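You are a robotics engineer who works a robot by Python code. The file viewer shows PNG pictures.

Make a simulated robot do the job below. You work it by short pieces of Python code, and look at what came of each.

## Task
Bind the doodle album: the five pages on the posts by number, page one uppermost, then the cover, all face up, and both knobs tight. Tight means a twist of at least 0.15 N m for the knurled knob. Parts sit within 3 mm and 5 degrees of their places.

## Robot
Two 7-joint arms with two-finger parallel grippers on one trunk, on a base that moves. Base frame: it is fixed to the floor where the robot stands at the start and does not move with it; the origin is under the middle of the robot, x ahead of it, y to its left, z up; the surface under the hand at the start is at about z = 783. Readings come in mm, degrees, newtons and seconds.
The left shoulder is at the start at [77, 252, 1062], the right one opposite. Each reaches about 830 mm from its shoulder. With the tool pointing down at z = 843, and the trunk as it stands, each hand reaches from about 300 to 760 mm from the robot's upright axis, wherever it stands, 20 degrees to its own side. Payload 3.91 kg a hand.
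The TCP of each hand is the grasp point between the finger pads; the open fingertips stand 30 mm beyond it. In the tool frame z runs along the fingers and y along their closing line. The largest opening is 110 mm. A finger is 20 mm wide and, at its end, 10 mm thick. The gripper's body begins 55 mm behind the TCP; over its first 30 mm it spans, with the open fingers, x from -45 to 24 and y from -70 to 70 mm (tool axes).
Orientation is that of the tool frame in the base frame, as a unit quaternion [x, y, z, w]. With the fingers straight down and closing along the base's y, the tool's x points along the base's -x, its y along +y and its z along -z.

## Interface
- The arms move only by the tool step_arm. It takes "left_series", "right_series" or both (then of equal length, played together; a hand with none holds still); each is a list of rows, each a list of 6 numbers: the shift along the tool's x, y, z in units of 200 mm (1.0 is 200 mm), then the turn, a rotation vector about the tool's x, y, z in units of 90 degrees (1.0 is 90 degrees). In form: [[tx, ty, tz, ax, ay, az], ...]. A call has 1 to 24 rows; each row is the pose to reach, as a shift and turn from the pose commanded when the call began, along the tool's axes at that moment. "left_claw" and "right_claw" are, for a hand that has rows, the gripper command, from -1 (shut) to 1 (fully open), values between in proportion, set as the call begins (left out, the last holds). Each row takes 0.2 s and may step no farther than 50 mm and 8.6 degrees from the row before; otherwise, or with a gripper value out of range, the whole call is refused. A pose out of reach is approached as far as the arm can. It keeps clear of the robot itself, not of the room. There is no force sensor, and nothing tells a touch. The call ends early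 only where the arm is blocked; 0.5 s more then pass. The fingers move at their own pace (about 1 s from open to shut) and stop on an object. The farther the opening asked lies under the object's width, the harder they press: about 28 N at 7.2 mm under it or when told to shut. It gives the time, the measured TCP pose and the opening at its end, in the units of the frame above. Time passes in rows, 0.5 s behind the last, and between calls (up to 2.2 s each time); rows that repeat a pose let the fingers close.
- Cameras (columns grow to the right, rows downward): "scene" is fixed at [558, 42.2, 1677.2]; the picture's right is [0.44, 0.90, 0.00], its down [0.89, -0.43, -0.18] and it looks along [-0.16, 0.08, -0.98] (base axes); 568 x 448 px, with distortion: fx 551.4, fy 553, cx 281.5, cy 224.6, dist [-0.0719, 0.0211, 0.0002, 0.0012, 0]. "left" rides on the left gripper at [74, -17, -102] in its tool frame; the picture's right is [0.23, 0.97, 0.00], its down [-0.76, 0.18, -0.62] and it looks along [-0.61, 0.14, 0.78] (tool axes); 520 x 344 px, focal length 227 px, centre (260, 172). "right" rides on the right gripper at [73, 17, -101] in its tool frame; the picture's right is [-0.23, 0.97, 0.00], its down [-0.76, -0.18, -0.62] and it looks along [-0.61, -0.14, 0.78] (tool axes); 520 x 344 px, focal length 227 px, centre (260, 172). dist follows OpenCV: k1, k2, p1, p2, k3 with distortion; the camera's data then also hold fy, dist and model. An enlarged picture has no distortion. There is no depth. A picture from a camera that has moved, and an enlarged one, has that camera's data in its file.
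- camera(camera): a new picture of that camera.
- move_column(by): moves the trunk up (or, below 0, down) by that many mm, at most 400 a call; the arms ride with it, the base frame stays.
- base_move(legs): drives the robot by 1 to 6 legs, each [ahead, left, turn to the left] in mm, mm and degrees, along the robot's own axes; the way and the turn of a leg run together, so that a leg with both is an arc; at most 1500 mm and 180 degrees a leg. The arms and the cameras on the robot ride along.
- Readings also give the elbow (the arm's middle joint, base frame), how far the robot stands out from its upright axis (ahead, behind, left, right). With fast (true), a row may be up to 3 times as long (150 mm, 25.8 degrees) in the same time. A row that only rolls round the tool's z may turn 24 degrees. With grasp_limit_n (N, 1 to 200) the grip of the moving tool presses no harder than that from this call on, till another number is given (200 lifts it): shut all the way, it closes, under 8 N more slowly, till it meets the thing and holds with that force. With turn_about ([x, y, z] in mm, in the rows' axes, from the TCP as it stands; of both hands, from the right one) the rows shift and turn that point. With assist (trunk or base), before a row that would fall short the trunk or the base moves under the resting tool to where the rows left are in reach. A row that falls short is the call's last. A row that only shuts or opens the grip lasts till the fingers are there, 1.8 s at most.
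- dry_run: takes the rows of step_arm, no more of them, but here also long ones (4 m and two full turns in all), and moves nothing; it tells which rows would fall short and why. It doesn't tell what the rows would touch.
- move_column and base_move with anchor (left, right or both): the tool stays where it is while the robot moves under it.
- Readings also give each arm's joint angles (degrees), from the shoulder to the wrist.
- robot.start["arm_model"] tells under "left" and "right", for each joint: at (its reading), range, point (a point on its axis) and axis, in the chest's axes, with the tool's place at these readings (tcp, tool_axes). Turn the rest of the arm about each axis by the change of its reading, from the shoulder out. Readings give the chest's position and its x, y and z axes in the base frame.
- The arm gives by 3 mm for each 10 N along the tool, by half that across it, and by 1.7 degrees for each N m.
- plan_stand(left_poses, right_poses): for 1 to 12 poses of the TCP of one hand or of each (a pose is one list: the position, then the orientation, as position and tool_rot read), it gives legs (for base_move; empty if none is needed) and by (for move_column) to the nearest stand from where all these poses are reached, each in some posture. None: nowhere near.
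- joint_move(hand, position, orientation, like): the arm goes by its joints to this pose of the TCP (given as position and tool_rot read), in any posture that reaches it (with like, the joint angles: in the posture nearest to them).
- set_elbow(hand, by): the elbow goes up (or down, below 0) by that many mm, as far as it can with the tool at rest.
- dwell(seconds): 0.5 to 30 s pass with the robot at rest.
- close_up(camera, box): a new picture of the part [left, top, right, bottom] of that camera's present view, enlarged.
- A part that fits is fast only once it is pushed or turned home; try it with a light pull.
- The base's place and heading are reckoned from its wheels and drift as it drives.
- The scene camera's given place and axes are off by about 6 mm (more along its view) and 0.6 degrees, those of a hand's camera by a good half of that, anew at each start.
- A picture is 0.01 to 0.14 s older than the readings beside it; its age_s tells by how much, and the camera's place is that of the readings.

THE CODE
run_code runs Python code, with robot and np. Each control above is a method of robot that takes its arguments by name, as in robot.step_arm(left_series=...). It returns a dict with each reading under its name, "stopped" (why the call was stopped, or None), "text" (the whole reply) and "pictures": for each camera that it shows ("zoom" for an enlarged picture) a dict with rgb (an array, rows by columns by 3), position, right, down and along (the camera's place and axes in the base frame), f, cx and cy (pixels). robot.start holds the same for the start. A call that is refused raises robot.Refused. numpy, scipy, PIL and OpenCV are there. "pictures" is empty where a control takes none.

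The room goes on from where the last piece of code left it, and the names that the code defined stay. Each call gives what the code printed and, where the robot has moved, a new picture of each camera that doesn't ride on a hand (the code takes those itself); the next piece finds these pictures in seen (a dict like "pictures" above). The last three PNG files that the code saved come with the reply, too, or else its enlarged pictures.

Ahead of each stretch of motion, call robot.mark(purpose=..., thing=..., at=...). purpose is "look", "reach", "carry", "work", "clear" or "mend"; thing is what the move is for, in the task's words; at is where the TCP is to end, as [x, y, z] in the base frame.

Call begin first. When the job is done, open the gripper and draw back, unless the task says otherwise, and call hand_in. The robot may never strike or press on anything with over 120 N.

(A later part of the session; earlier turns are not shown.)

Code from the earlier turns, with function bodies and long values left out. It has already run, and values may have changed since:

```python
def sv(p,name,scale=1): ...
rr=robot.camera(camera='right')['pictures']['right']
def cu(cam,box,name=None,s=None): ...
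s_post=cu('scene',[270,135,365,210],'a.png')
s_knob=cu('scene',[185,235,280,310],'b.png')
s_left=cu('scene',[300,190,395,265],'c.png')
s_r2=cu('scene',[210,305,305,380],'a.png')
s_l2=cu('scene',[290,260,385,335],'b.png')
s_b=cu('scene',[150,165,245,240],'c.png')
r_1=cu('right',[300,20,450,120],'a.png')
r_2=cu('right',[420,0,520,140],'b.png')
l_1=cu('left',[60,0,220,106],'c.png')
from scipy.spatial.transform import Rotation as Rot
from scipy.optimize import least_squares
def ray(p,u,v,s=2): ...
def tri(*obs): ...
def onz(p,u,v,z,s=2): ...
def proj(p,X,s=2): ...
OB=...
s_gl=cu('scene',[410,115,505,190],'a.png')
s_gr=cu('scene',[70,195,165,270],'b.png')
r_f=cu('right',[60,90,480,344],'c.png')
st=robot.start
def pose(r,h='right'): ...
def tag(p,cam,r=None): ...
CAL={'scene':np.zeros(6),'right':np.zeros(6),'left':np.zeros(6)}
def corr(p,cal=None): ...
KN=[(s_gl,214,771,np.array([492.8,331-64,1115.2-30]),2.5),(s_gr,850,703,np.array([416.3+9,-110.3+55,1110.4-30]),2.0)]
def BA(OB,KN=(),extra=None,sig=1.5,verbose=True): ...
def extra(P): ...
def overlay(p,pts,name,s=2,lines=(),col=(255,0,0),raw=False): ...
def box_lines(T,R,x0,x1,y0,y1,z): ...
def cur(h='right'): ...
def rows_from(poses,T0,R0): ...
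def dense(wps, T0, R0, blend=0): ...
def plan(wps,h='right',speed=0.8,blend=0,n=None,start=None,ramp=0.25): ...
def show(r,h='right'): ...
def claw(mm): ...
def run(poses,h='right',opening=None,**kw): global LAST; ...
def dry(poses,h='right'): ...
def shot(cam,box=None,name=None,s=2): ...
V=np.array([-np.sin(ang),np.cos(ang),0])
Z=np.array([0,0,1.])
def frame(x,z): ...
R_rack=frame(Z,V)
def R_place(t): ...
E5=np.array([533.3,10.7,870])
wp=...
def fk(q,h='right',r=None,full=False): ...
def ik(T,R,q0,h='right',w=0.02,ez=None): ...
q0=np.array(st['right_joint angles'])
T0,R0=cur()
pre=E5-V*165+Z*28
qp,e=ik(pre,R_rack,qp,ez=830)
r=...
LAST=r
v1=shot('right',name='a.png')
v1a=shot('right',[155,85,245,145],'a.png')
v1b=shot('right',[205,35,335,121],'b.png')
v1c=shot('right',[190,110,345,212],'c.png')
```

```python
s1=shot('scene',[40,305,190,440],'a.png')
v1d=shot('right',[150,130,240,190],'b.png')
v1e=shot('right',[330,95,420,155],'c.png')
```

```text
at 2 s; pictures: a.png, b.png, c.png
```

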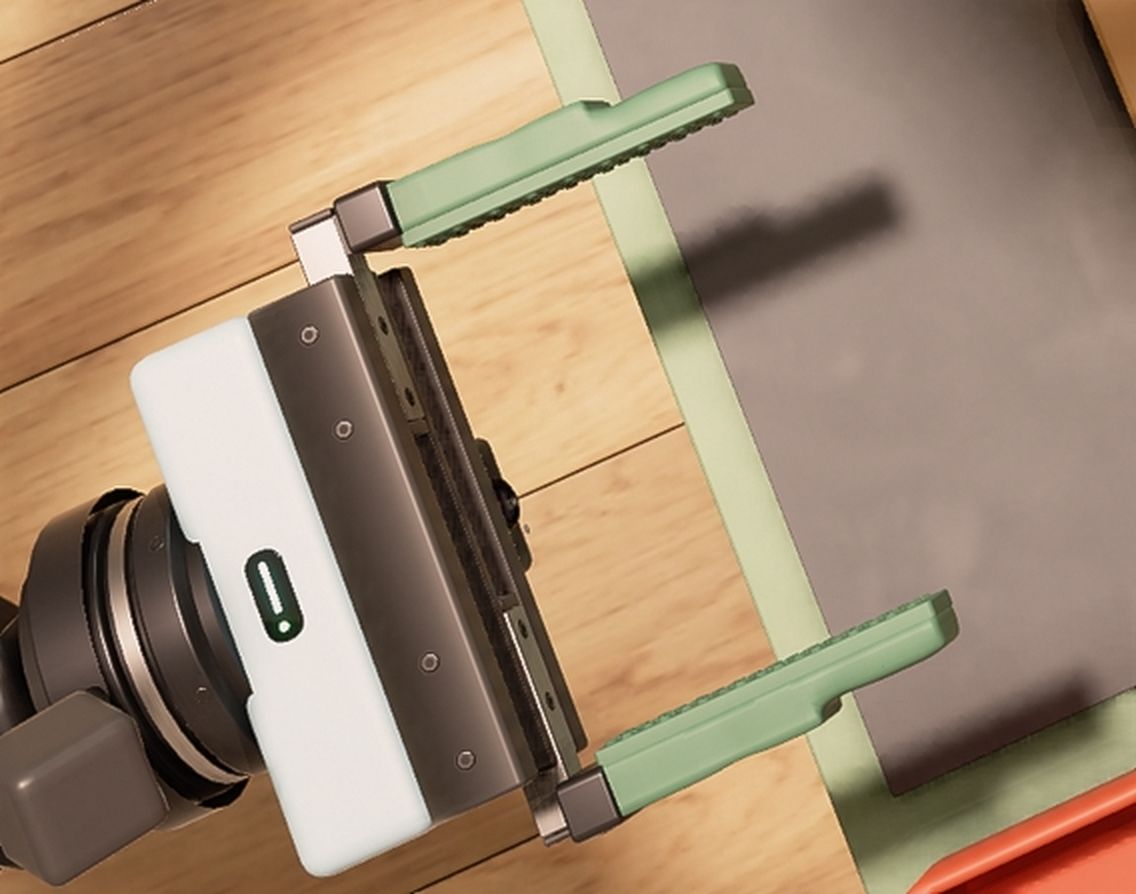

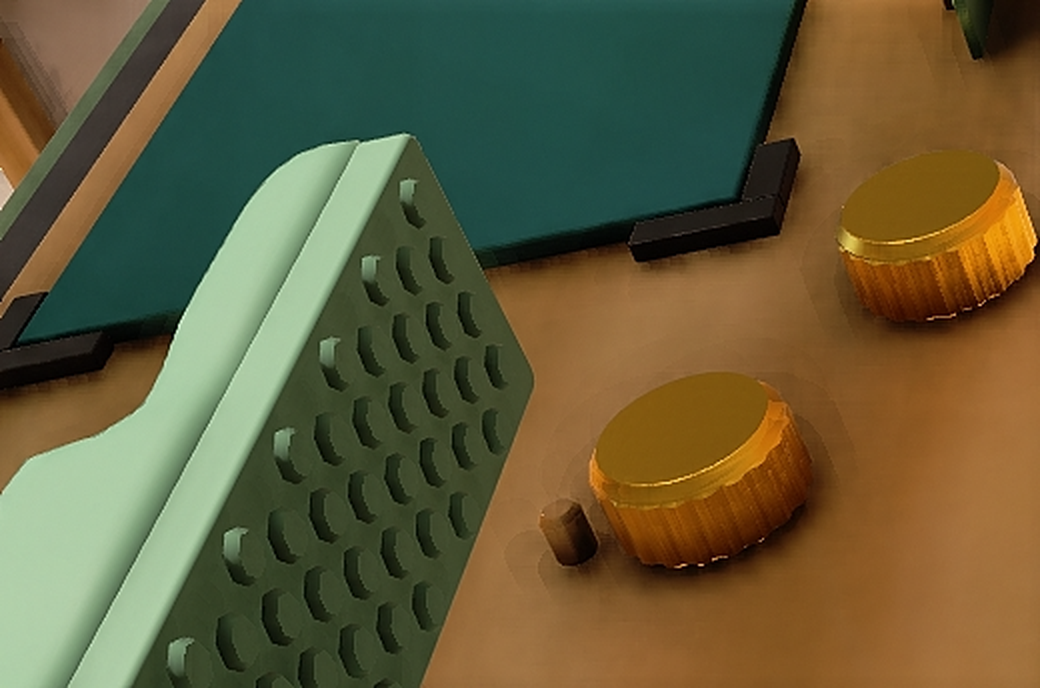

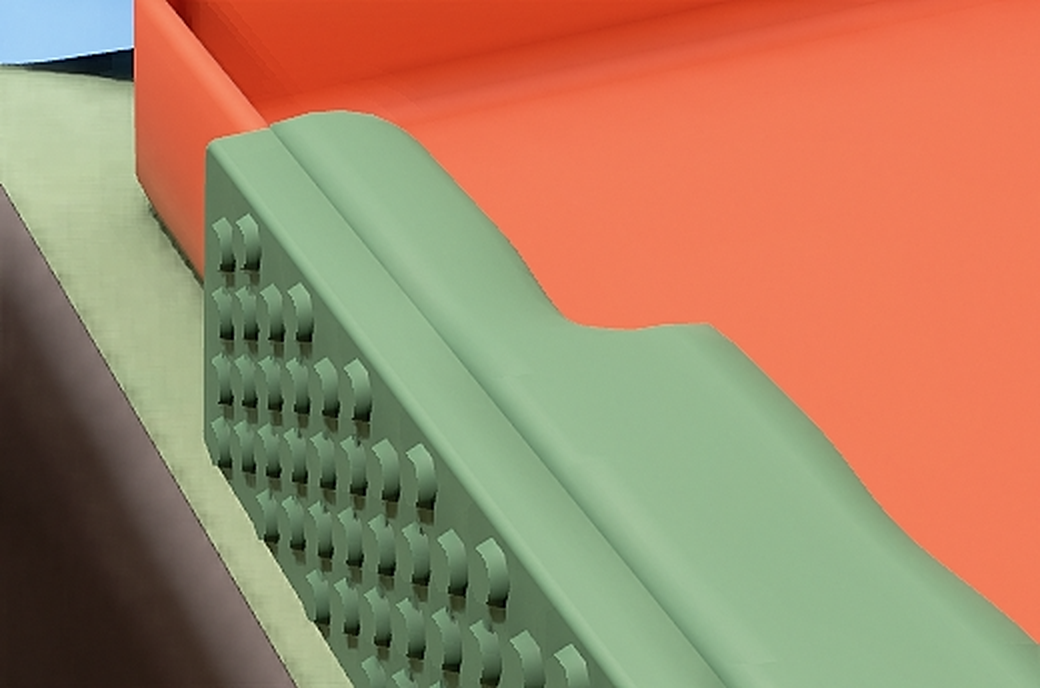

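```python
for p in (s_post,s_knob,s_left,s_r2,s_l2,s_b,s_gl,s_gr): p['rtool']=pose(st,'right');p['pid']=0
for p in (r_1,r_2,r_f,rr): p['rtool']=p['tool'];p['pid']=0
for p in (v1,v1a,v1b,v1c,v1d,v1e,s1): p['rtool']=cur();p['pid']=1
PID=[1]
def shot(cam,box=None,name=None,s=2):
    p=robot.camera(camera=cam)['pictures'][cam] if box is None else robot.close_up(camera=cam,box=[int(round(x)) for x in box])['pictures']['zoom']
    p=tag(p,cam,LAST);p['rtool']=cur();p['pid']=LAST['time']
    if name: sv(p,name,s)
    return p
def add(k,*o): OB.setdefault(k,[]).extend(o)
add('g_TR',(v1b,76,315));add('b_TR',(v1b,187,322));add('p_TR',(v1b,320,331));add('y_TR',(v1b,660,356));add('o_TR',(v1b,476,343),(s_r2,436,167))
add('g_TL',(v1b,176,141));add('b_TL',(v1b,261,138));add('p_TL',(v1b,357,132));add('o_TL',(v1b,466,127));add('y_TL',(v1b,590,122));add('c_TLf',(v1b,712,56));add('c_TRf',(v1b,877,298))
add('g_BRback',(v1a,925,574));add('b_BRback',(v1c,392,201));add('p_BRback',(v1c,493,236));add('c_BRf',(v1c,887,395))
add('knobA',(v1d,682,429));add('knobB',(v1d,922,197));add('peg',(v1d,560,506));add('guide_FR',(v1d,781,197))
add('postN',(s_post,472,248),(v1a,308,280));add('postF',(s_post,678,684),(v1a,639,203))
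add('postNb',(s_post,463,299),(v1a,359,394));add('postFb',(s_post,663,724),(v1a,682,322))
add('base_FL',(v1a,810,265));add('base_NR',(s_b,842,211),(v1d,18,342))
OB.pop('board_FR');OB['g_BLback']=OB['g_BLback'][:1]+[(l_1,959,129)]
TP={'s1':[(v1,246,488),(s1,309,334)],'s2':[(v1,358,471),(s1,344,429)],'s3':[(v1,674,425),(s1,430,662)],'s4':[(v1,824,403),(s1,465,760)],'led':[(v1,559,608),(s1,285,626)],
    'fm':[(v1d,411,135),(s1,748,101)],'fp':[(v1e,208,143),(s1,944,592)]}
def extra(P,Q):
    r=[]
    for grp in (['g_TR','b_TR','p_TR','o_TR','y_TR','g_TL','b_TL','p_TL','o_TL','y_TL'],['g_BRback','b_BRback','p_BRback','g_BLback','c_BRf'],['knobA','knobB'],['base_FR','base_FL','base_NR','postNb','postFb'],['c_TRf','c_TLf'],['postN','postF']):
        z=np.array([P[k][2] for k in grp]);r+=list((z-z.mean())/0.25)
    r+=list((P['postN']-P['postNb'])[:2]/0.15)+list((P['postF']-P['postFb'])[:2]/0.15)
    r+=[(Q['s1'][1]+Q['s4'][1])/.3,(Q['s2'][1]+Q['s3'][1])/.3,(Q['fm'][1]+Q['fp'][1])/.3,(Q['fm'][0]-Q['fp'][0])/.3,(Q['fm'][2]-30)/1.,(Q['fp'][2]-30)/1.,(Q['fm'][0]-9)/1.5]
    for k in('s2','s3','s4'): r+=[(Q[k][0]-Q['s1'][0])/.2,(Q[k][2]-Q['s1'][2])/.2]
    r+=[(Q['s1'][0]-24)/1.5]
    return r
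FS={'scene':0.,'right':0.,'left':0.};NU={}
def corr(p,cal=None,fs=None,nu=None):
    e=(cal or CAL)[p['cam']]
    if '_M' not in p:
        M=np.stack([p['right'],p['down'],p['along']],1);U_,_,Vt=np.linalg.svd(M);p['_M']=U_@Vt
    M=p['_M'];M2=M@Rot.from_rotvec(np.radians(e[3:6])).as_matrix();pos=np.array(p['position'])+M@e[:3]
    n=(NU if nu is None else nu).get(p.get('pid')) if p['cam']=='right' else None
    if n is not None:
        T=p['rtool'][0];D=Rot.from_rotvec(np.radians(n[3:])).as_matrix();pos=T+D@(pos-T)+n[:3];M2=D@M2
    return dict(position=pos,right=M2[:,0],down=M2[:,1],along=M2[:,2],f=p['f']*(1+(fs or FS)[p['cam']]/100),cx=p['cx'],cy=p['cy'])
def toolpose(p,nu=None):
    T,R=p['rtool'];n=(NU if nu is None else nu).get(p.get('pid'))
    return (T,R) if n is None else (T+n[:3],Rot.from_rotvec(np.radians(n[3:]))*R)
def BA(extra,fsig=0.3,psig=(0.4,0.08),verbose=True):
    keys=list(OB);tk=list(TP);cams=['scene','right','left']
    pids=sorted({p['pid'] for o in list(OB.values())+list(TP.values()) for p,_,_ in o if p['cam']=='right'}|{p['pid'] for o in TP.values() for p,_,_ in o})
    X0=np.array([tri(*[(corr(p),u,v) for p,u,v in OB[k]])[0] for k in keys])
    def tl(p):
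        q=corr(p);T,R=p['rtool'];Ri=R.inv();q['position']=Ri.apply(q['position']-T)
        for k in('right','down','along'):q[k]=Ri.apply(q[k])
        return q
    Q0=np.array([tri(*[(tl(p),u,v) for p,u,v in TP[k]])[0] for k in tk])
    pri=np.r_[[5,5,8,.45,.45,.45],[3,3,5,.3,.3,.3]*2,[fsig]*3,([psig[0]]*3+[psig[1]]*3)*len(pids)];n0=len(pri)
    def un(x):
        return ({cn:x[6*i:6*i+6] for i,cn in enumerate(cams)},dict(zip(cams,x[18:21])),dict(zip(pids,x[21:n0].reshape(-1,6))),dict(zip(keys,x[n0:n0+3*len(keys)].reshape(-1,3))),dict(zip(tk,x[n0+3*len(keys):].reshape(-1,3))))
    def f(x):
        cal,fs,nu,P,Q=un(x);res=[x[:n0]/pri];cache={}
        def e(p,u,v,X):
            if id(p) not in cache: cache[id(p)]=corr(p,cal,fs,nu)
            mm=np.linalg.norm(X-p['position'])/p['f']/2
            return (proj(cache[id(p)],X)-[u,v])*mm/np.hypot(1.3*mm,0.5 if p['cam']=='left' else 0.1)
        for k in keys:
            for p,u,v in OB[k]: res.append(e(p,u,v,P[k]))
        for k in tk:
            for p,u,v in TP[k]:
                T,R=toolpose(p,nu);res.append(e(p,u,v,T+R.apply(Q[k])))
        for p,u,v,X,s in KN: res.append((proj(corr(p,cal,fs,nu),X)-[u,v])*np.linalg.norm(X-p['position'])/p['f']/2/s)
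        res.append(np.array(extra(P,Q)));return np.concatenate(res)
    x0=np.r_[np.concatenate([CAL[cn] for cn in cams]),[FS[cn] for cn in cams],np.concatenate([NU.get(i,np.zeros(6)) for i in pids]),X0.ravel(),Q0.ravel()]
    s=least_squares(f,x0,loss='soft_l1',f_scale=2,x_scale='jac',max_nfev=25)
    cal,fs,nu,P,Q=un(s.x);CAL.update(cal);FS.update(fs);NU.update(nu)
    sd=np.sqrt(np.diag(np.linalg.inv(s.jac.T@s.jac)))
    print(CAL,FS,NU,'cost',s.cost,'sd',sd[:12])
    if verbose:
        for i,k in enumerate(keys): print(k,P[k],'sd',sd[n0+3*i:n0+3+3*i],'res',np.array([np.linalg.norm(proj(corr(p),P[k])-[u,v])*np.linalg.norm(P[k]-p['position'])/p['f']/2 for p,u,v in OB[k]]))
        for k in tk: print(k,Q[k],np.array([np.linalg.norm(proj(corr(p),toolpose(p)[0]+toolpose(p)[1].apply(Q[k]))-[u,v]) for p,u,v in TP[k]]))
    return P,Q
P,Q=BA(extra,fsig=1.0)
```

```text
{'scene': array([ 2.32, -0.49,  0.72, -0.19,  0.68,  0.38]), 'right': array([-3.35,  2.02, -9.93,  0.2 , -0.16, -0.09]), 'left': array([ 1.83, -0.51, -0.17, -0.29,  0.28,  0.14])} {'scene': np.float64(0.12146093762345932), 'right': np.float64(0.00043645662815777807), 'left': np.float64(0.5500670316297341)} {0: array([-0.08, -0.12, -0.03, -0.02, -0.03, -0.02]), 1: array([-0.01,  0.08,  0.08,  0.04,  0.01,  0.03])} cost 94.1031406981202 sd [1.76 1.5  4.76 0.1  0.13 0.09 0.23 0.59 0.98 0.09 0.07 0.09]
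g_TR [463.67  91.06 900.63] sd [0.52 0.76 0.6 ] res [0.23 0.61 0.17]
b_TR [487.38  64.04 900.7 ] sd [0.49 0.68 0.59] res [0.05 0.2  0.05]
p_TR [511.38  37.17 900.68] sd [0.48 0.63 0.59] res [0.12 0.29 0.09]
g_TL [469.86 247.65 900.54] sd [0.69 1.26 0.62] res [0.21 0.77 0.42]
b_TL [493.72 220.73 900.48] sd [0.66 1.16 0.62] res [0.09 0.71 0.16]
p_TL [517.75 193.65 900.61] sd [0.64 1.05 0.61] res [0.06 0.62 0.39 0.21]
o_TL [541.65 166.58 900.59] sd [0.63 0.96 0.61] res [0.05 0.49 0.66 0.17]
y_TL [565.66 139.7  900.52] sd [0.64 0.88 0.6 ] res [0.08 0.01 0.59 0.09]
c_TLf [587.99 116.69 910.41] sd [0.66 0.81 0.6 ] res [0.05 0.35 0.2 ]
g_BRback [464.24  90.9  796.51] sd [0.53 0.88 0.82] res [0.11 1.05 0.22]
b_BRback [488.16  64.   796.54] sd [0.51 0.8  0.83] res [0.05 0.32 0.15]
p_BRback [512.41  37.16 796.55] sd [0.51 0.73 0.82] res [0.1  0.5  0.14]
g_BLback [470.74 247.77 796.54] sd [0.71 1.39 0.85] res [0.18 1.69]
knobA [434.95  -9.63 807.84] sd [0.49 0.65 0.79] res [0.06 0.37 0.08]
knobB [462.3   32.94 807.81] sd [0.48 0.72 0.79] res [0.03 0.25 0.09]
peg [417.9  -13.81 803.19] sd [0.51 0.66 0.82] res [0.07 0.84 0.19]
base_FR [429.91  58.71 799.9 ] sd [0.54 0.8  0.89] res [0.08 0.25]
guide_FR [436.75  51.75 801.99] sd [0.55 0.79 0.87] res [0.17 1.77 1.49]
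g_holeU [469.75 235.41 879.89] sd [0.69 1.25 1.31] res [0.13 0.95]
g_holeL [469.76 235.6  814.29] sd [0.69 1.34 1.11] res [0.33 0.93 1.32]
b_holeU [493.75 208.68 880.35] sd [0.66 1.15 0.88] res [0.35 1.41 1.22]
b_holeL [494.06 208.41 813.72] sd [0.67 1.22 1.48] res [0.09 0.62]
c_TRf [581.44 -47.9  910.52] sd [0.51 0.51 0.59] res [0.03 1.39 0.05]
base_FL [436.77 221.97 799.8 ] sd [0.68 1.32 0.88] res [0.27 0.91 1.58]
y_TR [559.1  -16.88 900.6 ] sd [0.49 0.54 0.59] res [0.16 0.6  0.17]
c_BRf [581.32 -47.47 796.53] sd [0.56 0.59 0.82] res [0.07 1.11 0.14]
o_TR [535.41  10.27 900.53] sd [0.48 0.58 0.59] res [0.05 0.02]
postN [345.34 210.14 823.82] sd [0.8  1.31 0.83] res [0.09 0.16]
postF [411.35 207.56 823.78] sd [0.68 1.26 0.81] res [0.06 0.17]
postNb [345.31 210.16 800.11] sd [0.81 1.31 0.88] res [0.11 0.34]
postFb [411.31 207.58 800.  ] sd [0.68 1.26 0.86] res [0.06 0.17]
base_NR [315.64  63.23 799.97] sd [0.8  0.9  0.87] res [0.07 0.08]
s1 [ 25.26 -45.85 -66.02] [0.77 0.67]
s2 [ 25.28 -25.13 -66.01] [0.43 0.37]
s3 [ 25.26  25.26 -66.01] [0.14 0.37]
s4 [ 25.28  45.91 -66.04] [0.59 1.26]
led [ 26.71   6.83 -89.94] [0.25 0.35]
fm [ 10.03 -56.78  30.16] [3.99 7.97]
fp [ 9.8  56.57 30.99] [1.1  4.84]
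at 2 s; pictures: none, as the robot has not moved
```

```python
OB['guide_FR']=[o for o in OB['guide_FR'] if o[0] is not r_1]
OB['base_FL']=OB['base_FL'][:2]
ang=np.radians(-2.27);U=np.array([np.cos(ang),np.sin(ang),0]);V=np.array([-np.sin(ang),np.cos(ang),0])
R_rack=frame(Z,V)
ZG=862.5
def edge(k): return np.array([P[k][0]-0.15,P[k][1],ZG])
E5=edge('o_TR')
robot.mark(purpose='reach',thing='page five',at=[float(x) for x in E5-V*8])
run(plan([(E5-V*104,R_rack)],n=6),opening=11)
v2=shot('right',name='a.png');v2b=shot('right',[200,25,345,160],'b.png');v2a=shot('right',[130,90,220,150],'c.png')
```

```text
t 4.0 stopped None right [528.8 -94.2 862.7] z [0.044, 0.999, 0.002] x [0.002, -0.002, 1.0] open 11.1 j [91.4, 47.1, -80.3, 91.9, -7.9, 43.7, -108.1] elbow [292.7, -476.7, 942.2]
  err [-2.34 -0.56  0.2 ] [ 0.12  0.11 -0.25]
at 4 s; pictures: scene, a.png, b.png, c.png
```

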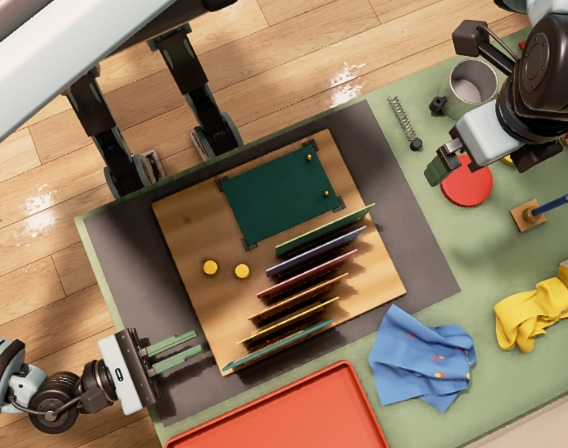

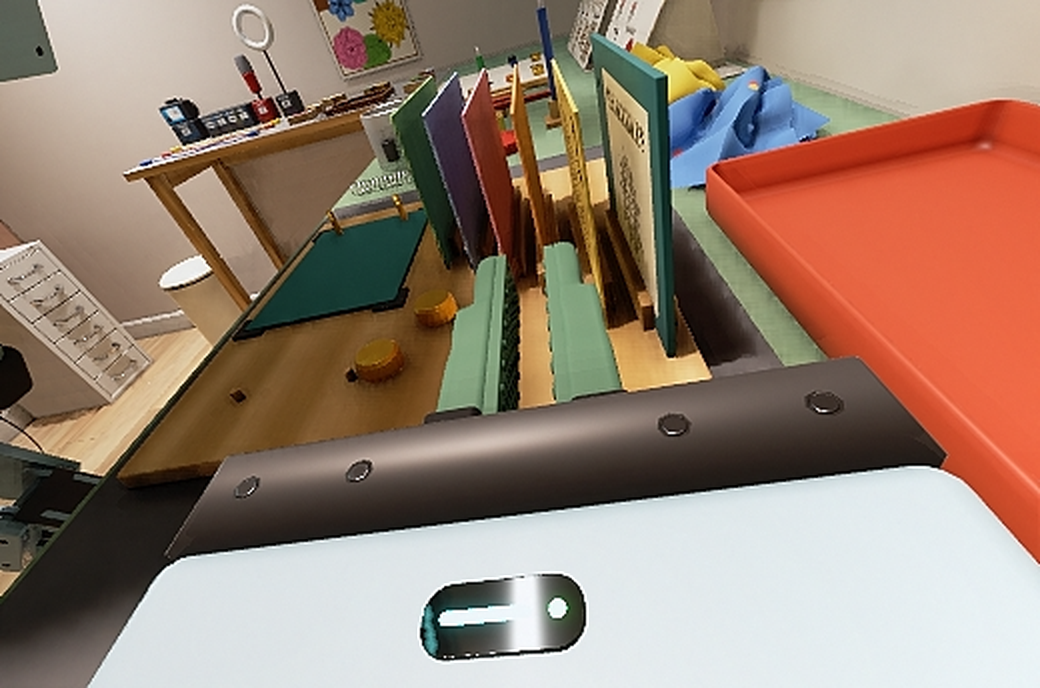

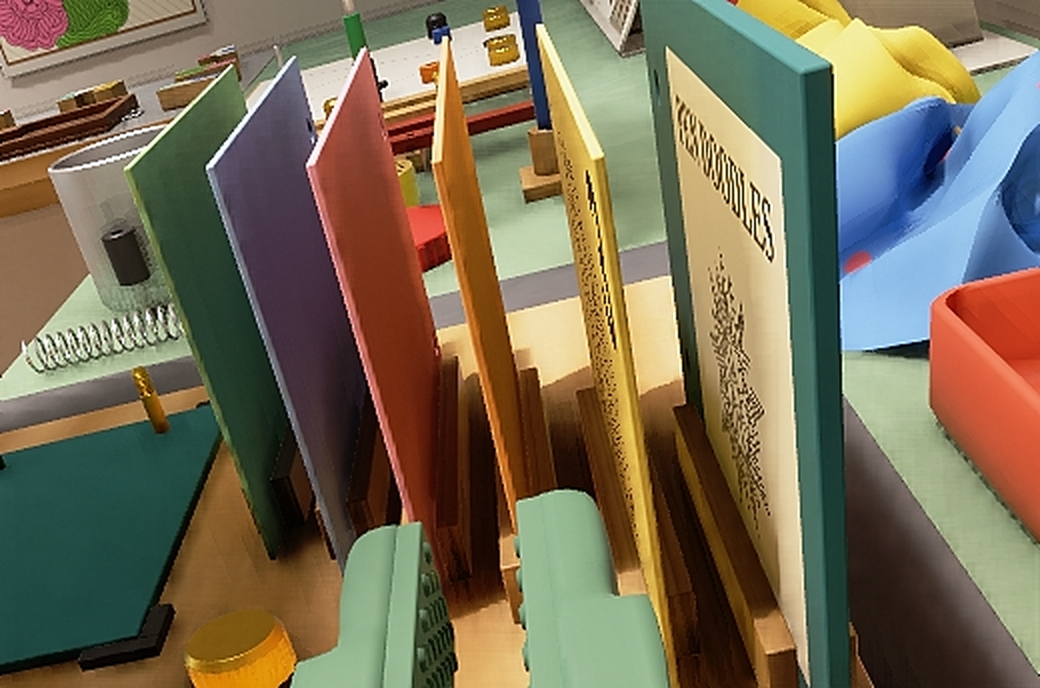

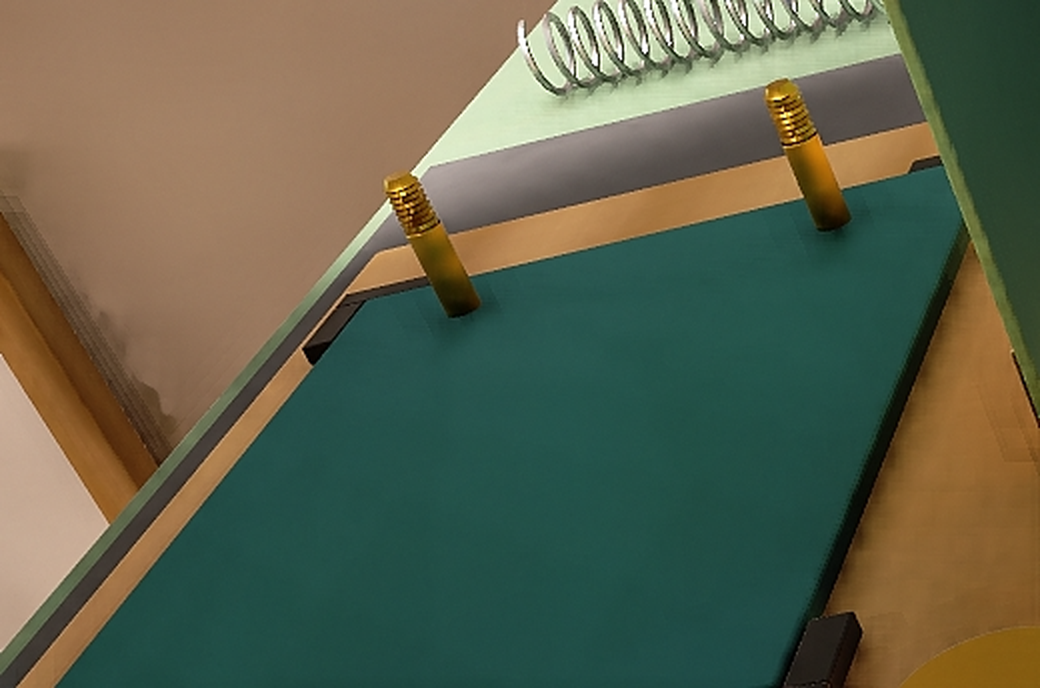

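```python
r=robot.camera(camera='right');print(r['text']);print([k for k in r])
def camtool(p): 
    T,R=p['rtool'];return R.inv().apply(p['position']-T),R.inv().apply(p['along'])*100
for p in (rr,v1,v1a,v2,v2b,v2a): print(p['position'],camtool(p))
```

```text
taken
['stopped', 'text', 'taken', 'pictures']
[ 345.7  -92.6 1210.3] (array([ 70.6 ,  17.9 , -99.86]), array([-60.61, -14.37,  78.23]))
[ 540.  -256.5  971.7] (array([  74.49,   17.17, -101.88]), array([-60.72, -14.27,  78.16]))
[ 540.  -256.5  971.7] (array([  74.49,   17.17, -101.88]), array([-60.72, -14.27,  78.16]))
[ 544.3 -194.8  935.4] (array([ 72.94,  19.76, -99.68]), array([-60.74, -14.32,  78.13]))
[ 544.3 -194.8  935.4] (array([ 72.94,  19.76, -99.68]), array([-60.74, -14.32,  78.13]))
[ 544.3 -194.8  935.4] (array([ 72.94,  19.76, -99.68]), array([-60.74, -14.32,  78.13]))
at 4 s; pictures: none, as the robot has not moved
```

```python
print(fk(LAST['right_joint angles'])[0],LAST['right_position'],LAST['chest position'],LAST['robot x, y, heading'])
print(v2['position']-cur()[1].apply([73,17,-101]))
print(fk([93.6,55.3,-78.5,93.9,-7.5,49.9,-104.6],r={'chest position':[60.5,0.4,1073.5],'chest axes':[[0.8459,0.0,-0.5333],[0.0,1.0,-0.0001],[0.5333,0.0001,0.8459]]})[0],v1['position']-v1['rtool'][1].apply([73,17,-101]))
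print(LAST['text'])
add('g_TR',(v2b,128,168));add('b_TR',(v2b,210,167));add('p_TR',(v2b,311,165));add('o_TR',(v2b,438,163));add('y_TR',(v2b,597,159));add('c_TRf',(v2b,799,73))
add('g_TL',(v2b,230,65));add('b_TL',(v2b,295,57));add('p_TL',(v2b,364,48));add('o_TL',(v2b,447,37));add('y_TL',(v2b,540,26))
add('postN',(v2a,398,175));add('postF',(v2a,780,83));add('postNb',(v2a,463,309));add('postFb',(v2a,833,223));add('guide_FR',(v2b,160,637));add('g_BRback',(v2b,276,558))
s2=shot('scene',[90,315,215,415],'a.png')
```

```text
[530.02 -93.86 861.78] [528.8, -94.2, 862.7] [60.3, -0.2, 1071.6] [-1.0, -2.1, 0.1]
[531.62 -93.   862.63]
[ 527.92 -153.95  898.14] [ 527.43 -154.79  898.79]
time: 4.0
left_position: [492.9, 331.0, 1115.3]
left_tool_rot: [0.001, 1.0, -0.001, 0.001]
left_opening: 110.0
left_joint angles: [4.2, 136.5, 41.7, 92.2, 129.9, -91.5, 30.6]
left_elbow: [219.1, 470.6, 1277.7]
right_position: [528.8, -94.2, 862.7]
right_tool_rot: [0.511, 0.488, 0.511, -0.49]
right_opening: 11.1
right_joint angles: [91.4, 47.1, -80.3, 91.9, -7.9, 43.7, -108.1]
right_elbow: [292.7, -476.7, 942.2]
right joints allow a turn about the tool's z of: [320.0, -100.0]
trunk travel left (down, up): [-325.0, 189.0]
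robot x, y, heading: [-1.0, -2.1, 0.1]
stands out: [583.0, 312.0, 548.0, 548.0]
chest position: [60.3, -0.2, 1071.6]
chest axes: [[0.8454, 0.0, -0.5342], [0.0, 1.0, 0.0], [0.5342, 0.0, 0.8454]]
at 4 s; pictures: a.png
```

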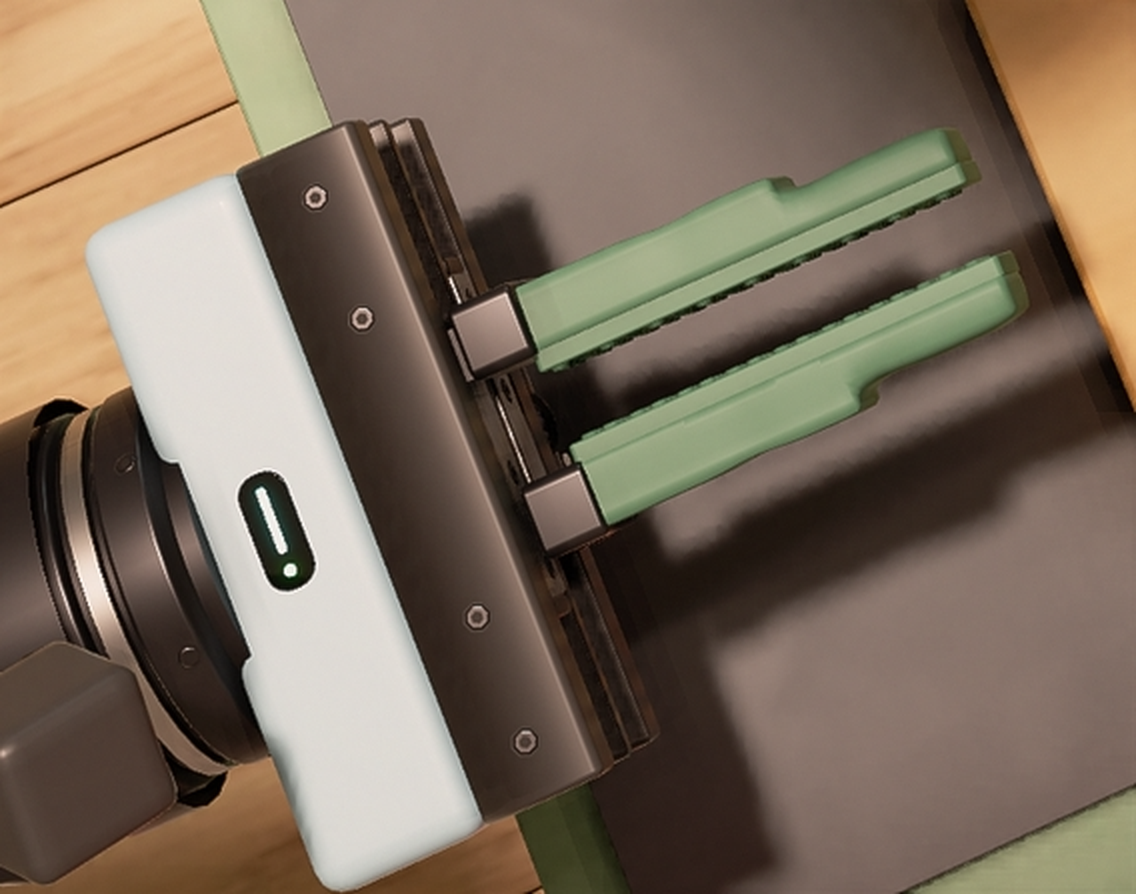

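```python
print(robot.camera(camera='left')['pictures']['left']['position'])
o2={'s1':(315,197),'s2':(362,319),'s3':(477,617),'s4':(525,741),'led':(290,570)}
for k in o2:
    a1=onz(corr(s1),*TP[k][1][1:],898+Q[k][0])-s1['rtool'][1].apply(Q[k]);a2=onz(corr(s2),*o2[k],862.6+Q[k][0])-s2['rtool'][1].apply(Q[k]);print(k,a1,a2,a2-a1)
```

```text
[ 418.8  313.4 1215.8]
s1 [ 527.29 -153.67  898.11] [529.85 -93.14 862.64] [  2.55  60.53 -35.48]
s2 [ 527.43 -153.65  898.09] [530.02 -93.12 862.68] [  2.59  60.53 -35.41]
s3 [ 527.42 -153.56  898.04] [529.93 -93.   862.78] [  2.52  60.56 -35.26]
s4 [ 527.52 -153.7   898.02] [529.92 -92.9  862.82] [  2.4   60.81 -35.2 ]
led [ 527.3  -153.55  898.09] [529.74 -93.04 862.79] [  2.43  60.51 -35.3 ]
at 4 s; pictures: none, as the robot has not moved
```

```python
def camM(p):
    M=np.stack([p['right'],p['down'],p['along']],1);U_,_,Vt=np.linalg.svd(M);return Rot.from_matrix(U_@Vt)
MOUNT_R=Rot.concatenate([p['rtool'][1].inv()*camM(p) for p in (rr,v1,v2)]).mean();MOUNT_T=np.array([73,17,-101.])
def est(p,Tr):
    R=camM(p)*MOUNT_R.inv();return 0.58*Tr+0.42*(p['position']-R.apply(MOUNT_T)),R
for grp,sc in (((rr,r_1,r_2,r_f),(s_post,s_knob,s_left,s_r2,s_l2,s_b,s_gl,s_gr)),((v1,v1a,v1b,v1c,v1d,v1e),(s1,)),((v2,v2a,v2b),(s2,))):
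    T,R=est(grp[0],grp[0]['rtool'][0]);print(T,R.as_quat().round(4).tolist())
    for p in grp: p['position']=T+R.apply(MOUNT_T);p['rtool']=(T,R)
    for p in sc: p['rtool']=(T,R)
STATE={LAST['time']:(T,R)}
def state():
    t=LAST['time']
    if t not in STATE: STATE[t]=est(robot.camera(camera='right')['pictures']['right'],cur()[0])
    return STATE[t]
def shot(cam,box=None,name=None,s=2):
    p=robot.camera(camera=cam)['pictures'][cam] if box is None else robot.close_up(camera=cam,box=[int(round(x)) for x in box])['pictures']['zoom']
    p['cam']=cam;T,R=p['rtool']=state();p['pid']=LAST['time']
    if cam=='right': p['position']=T+R.apply(MOUNT_T)
    if name: sv(p,name,s)
    return p
for k in o2: TP[k].append((s2,*o2[k]))
KN=[(s_gl,214,771,np.array([492.8,331-64,1115.2-30]),3),(s_gr,850,703,np.array([416.3+9,-110.3+56.5,1110.4-30]),2.0)]
P,Q=BA(extra,fsig=0.3,psig=(0.8,0.1))
```

```text
[ 417.27 -109.94 1109.9 ] [-0.0006, -1.0, -0.0012, 0.0004]
[ 527.38 -154.28  897.91] [-0.5105, -0.489, -0.5112, 0.4889]
[529.97 -93.72 862.64] [-0.5104, -0.4886, -0.5108, 0.4897]
{'scene': array([ 2.53, -1.86, -0.76, -0.23,  0.69,  0.37]), 'right': array([ -3.26,   2.16, -11.52,   0.17,  -0.16,  -0.06]), 'left': array([ 2.93, -0.6 , -0.08, -0.39,  0.36,  0.14])} {'scene': np.float64(-0.06404308308735589), 'right': np.float64(0.03442292700657301), 'left': np.float64(0.06572013894438991)} {0: array([ 0.32, -0.24, -0.43, -0.06, -0.07, -0.04]), 1: array([-0.2 , -0.02,  0.42,  0.05, -0.03,  0.07]), 4.0: array([-0.26,  0.17,  0.08,  0.04,  0.05, -0.02])} cost 87.18399449435962 sd [1.81 1.49 3.26 0.1  0.13 0.09 0.24 0.66 0.99 0.08 0.07 0.09]
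g_TR [463.22  91.63 900.54] sd [0.6  0.84 0.77] res [0.23 0.45 0.26 0.34]
b_TR [487.03  64.49 900.55] sd [0.58 0.77 0.77] res [0.06 0.11 0.06 0.15]
p_TR [511.13  37.49 900.52] sd [0.57 0.72 0.76] res [0.11 0.23 0.08 0.04]
g_TL [469.34 248.82 900.43] sd [0.75 1.33 0.79] res [0.14 0.91 0.49 0.8 ]
b_TL [493.4  221.83 900.34] sd [0.72 1.23 0.79] res [0.13 0.68 0.29 0.46]
p_TL [517.47 194.65 900.46] sd [0.7  1.13 0.78] res [0.03 0.65 0.34 0.2  0.16]
o_TL [541.54 167.46 900.43] sd [0.7  1.04 0.78] res [0.08 0.43 0.54 0.18 0.39]
y_TL [565.59 140.48 900.33] sd [0.71 0.96 0.78] res [0.08 0.04 0.51 0.08 0.25]
c_TLf [588.02 117.38 910.34] sd [0.73 0.9  0.78] res [0.04 0.37 0.19]
g_BRback [463.84  91.41 795.95] sd [0.62 0.94 0.98] res [0.08 0.96 0.28 0.1 ]
b_BRback [487.88  64.39 795.96] sd [0.6  0.87 0.99] res [0.02 0.25 0.18]
p_BRback [512.24  37.44 795.98] sd [0.6  0.81 0.99] res [0.1  0.51 0.18]
g_BLback [470.38 248.97 795.98] sd [0.77 1.43 1.01] res [0.17 1.58]
knobA [434.41  -9.55 807.29] sd [0.59 0.74 0.95] res [0.1  0.23 0.07]
knobB [461.89  33.2  807.25] sd [0.58 0.8  0.95] res [0.07 0.13 0.09]
peg [417.29 -13.73 802.61] sd [0.62 0.76 0.99] res [0.04 1.04 0.2 ]
base_FR [429.35  59.09 799.28] sd [0.64 0.87 1.03] res [0.11 0.37]
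guide_FR [437.11  52.1  801.31] sd [0.7  0.96 1.01] res [1.01 0.6  0.65]
g_holeU [469.33 236.54 879.72] sd [0.75 1.31 1.4 ] res [0.12 0.91]
g_holeL [469.38 236.75 813.82] sd [0.76 1.38 1.24] res [0.34 0.98 1.3 ]
b_holeU [493.41 209.72 880.24] sd [0.72 1.22 1.02] res [0.36 1.37 1.26]
b_holeL [493.79 209.46 813.19] sd [0.73 1.28 1.6 ] res [0.1  0.69]
c_TRf [581.38 -47.86 910.55] sd [0.62 0.64 0.76] res [0.14 1.4  0.12 0.33]
base_FL [436.57 223.15 799.37] sd [0.75 1.35 1.03] res [0.1  0.41]
y_TR [559.06 -16.76 900.45] sd [0.59 0.65 0.76] res [0.16 0.5  0.2  0.06]
c_BRf [581.45 -47.51 795.99] sd [0.66 0.72 0.98] res [0.05 0.86 0.08]
o_TR [535.28  10.51 900.35] sd [0.57 0.68 0.77] res [0.06 0.01 0.12]
postN [344.4  211.16 823.17] sd [0.88 1.33 0.96] res [0.07 0.14 0.19]
postF [410.71 208.59 823.12] sd [0.75 1.29 0.94] res [0.06 0.13 0.29]
postNb [344.31 211.15 799.46] sd [0.88 1.34 1.01] res [0.21 0.29 0.35]
postFb [410.6  208.59 799.36] sd [0.75 1.3  1.  ] res [0.13 0.17 0.32]
base_NR [314.64  63.59 799.37] sd [0.89 0.95 1.01] res [0.04 0.05]
s1 [ 24.3  -46.11 -66.22] [0.77 0.6  0.27]
s2 [ 24.33 -25.22 -66.22] [0.31 0.28 0.47]
s3 [ 24.3   25.37 -66.2 ] [0.25 0.1  0.26]
s4 [ 24.31  46.14 -66.21] [0.39 1.04 0.57]
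led [ 25.7    6.8  -90.26] [0.9  0.24 0.82]
fm [  9.1  -56.99  30.23] [4.13 7.92]
fp [ 8.81 56.77 31.16] [1.12 5.02]
at 4 s; pictures: none, as the robot has not moved
```

```python
def true():
    T,R=state();n=NU.get(LAST['time'])
    return (T,R) if n is None else (T+n[:3],Rot.from_rotvec(np.radians(n[3:]))*R)
def plan(wps,h='right',speed=0.8,blend=0,n=None,start=None,ramp=0.25):
    T0,R0=start or (true() if h=='right' else cur(h));at,L=dense(wps,T0,R0,blend)
    n=n or max(2,int(np.ceil(L/speed/(1-ramp))))
    t=np.linspace(0,1,401);v=np.minimum(1,np.minimum(t,1-t)/ramp+0.02);S=np.r_[0,np.cumsum((v[1:]+v[:-1])/2)];S/=S[-1]
    return [at(L*np.interp(i/n,t,S)) for i in range(1,n+1)]
def run(poses,h='right',opening=None,base=None,**kw):
    global LAST
    T0,R0=base or (true() if h=='right' else cur(h));a={h+'_series':rows_from(poses,T0,R0)}
    if opening is not None: a[h+'_claw']=claw(opening)
    r=robot.step_arm(**a,**kw);LAST=r;show(r,h)
    T,R=true() if h=='right' else cur(h);print('  est',T,'err',T-poses[-1][0],(R*poses[-1][1].inv()).as_rotvec(degrees=True))
    return r
def dry(poses,h='right'):
    T0,R0=true();print(robot.dry_run(**{h+'_series':rows_from(poses,T0,R0)})['text'])
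print(true()[0],(true()[1]*R_rack.inv()).as_rotvec(degrees=True))
E5=edge('o_TR')
run(plan([(E5-V*8,R_rack)],n=6))
v3=shot('right',name='a.png');s3=shot('scene',[165,290,290,390],'b.png');v3a=shot('right',[105,95,215,168],'c.png')
```

```text
[529.71 -93.55 862.72] [ 0.13  0.09 -0.21]
t 5.6 stopped None right [535.3   2.  861.8] z [0.035, 0.999, 0.001] x [0.001, -0.001, 1.0] open 11.1 j [93.4, 35.0, -82.5, 89.4, -9.3, 34.4, -107.0] elbow [332.0, -416.6, 925.4]
  est [535.49   1.93 862.25] err [ 0.68 -0.58 -0.25] [0.08 0.12 0.24]
at 6 s; pictures: scene, a.png, b.png, c.png
```

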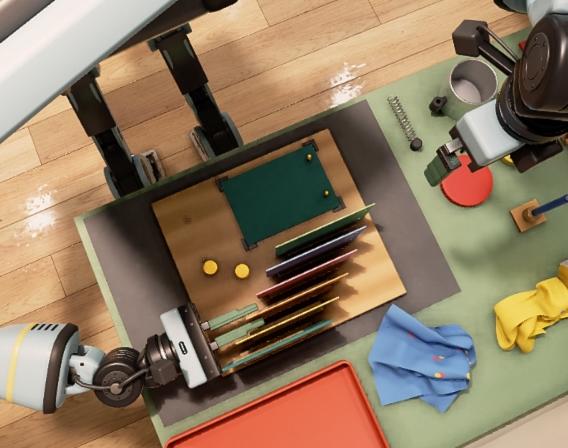

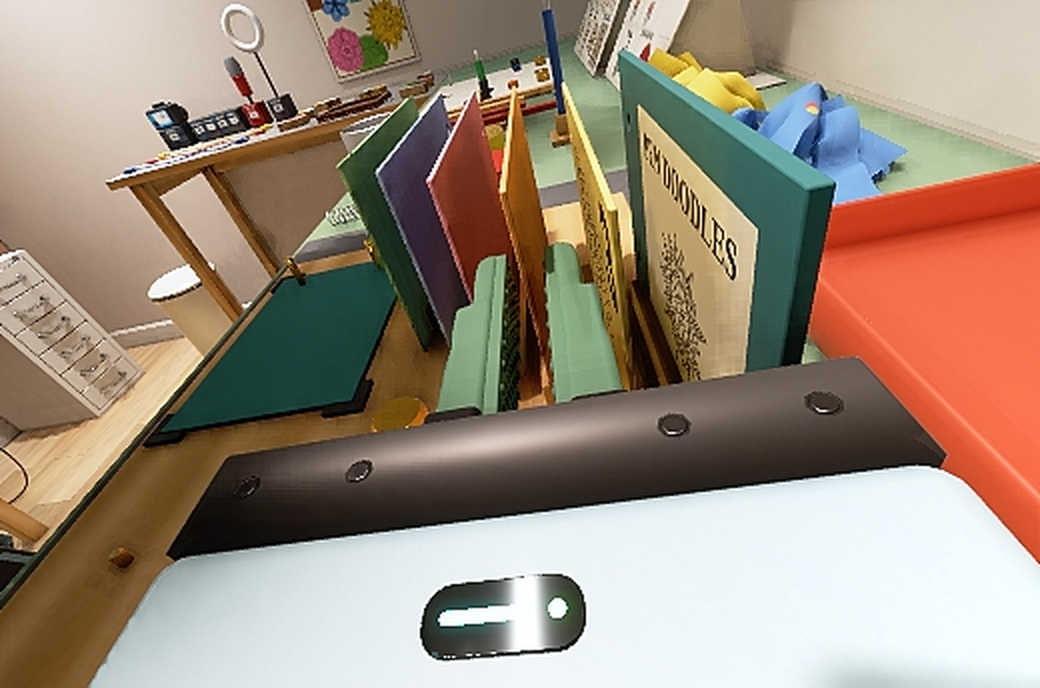

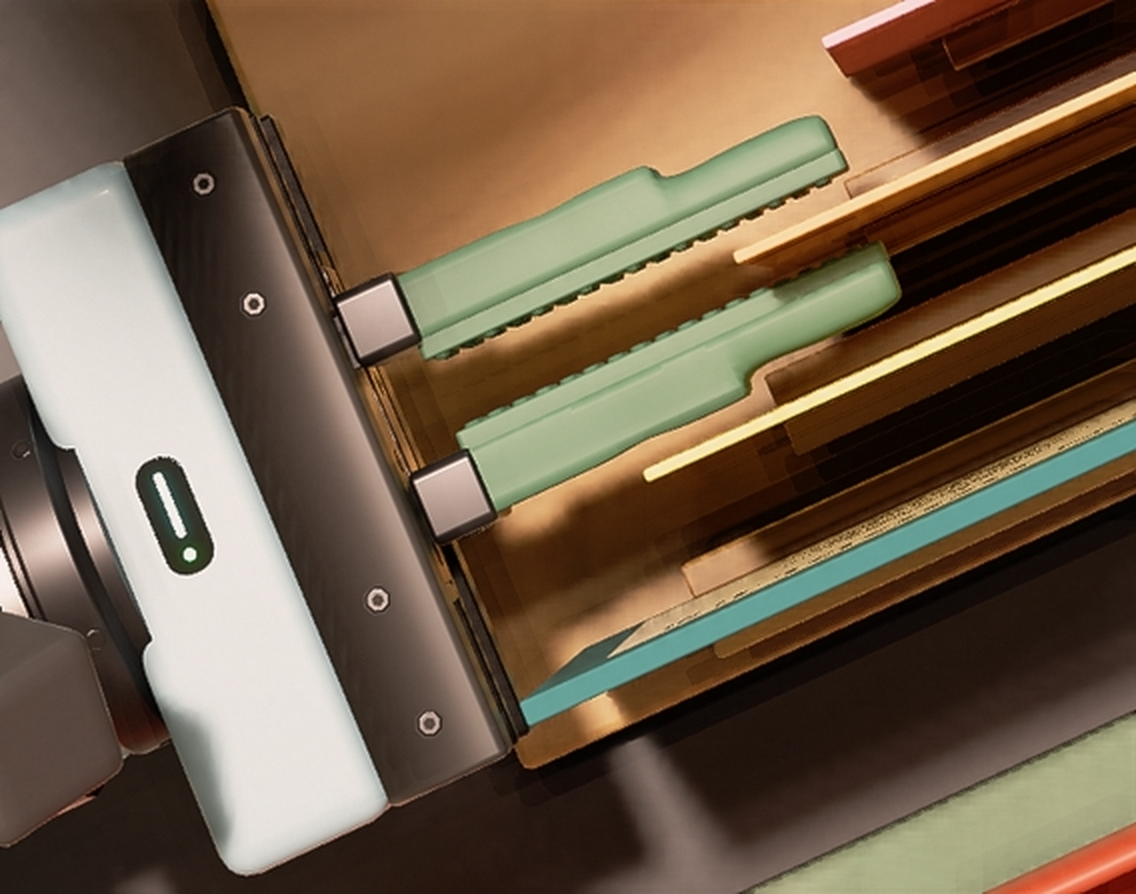

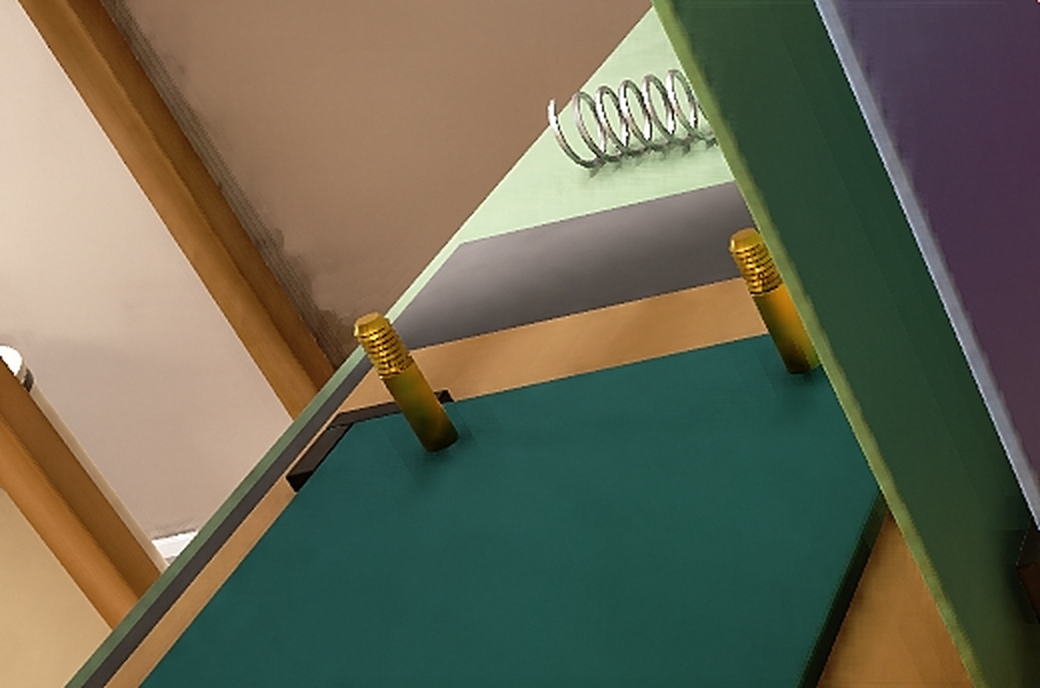

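```python
v3b=shot('right',[160,30,310,130],'a.png');v3c=shot('right',[50,170,200,295],'b.png');v3d=shot('right',[295,15,430,105],'c.png')
```

```text
at 6 s; pictures: a.png, b.png, c.png
```

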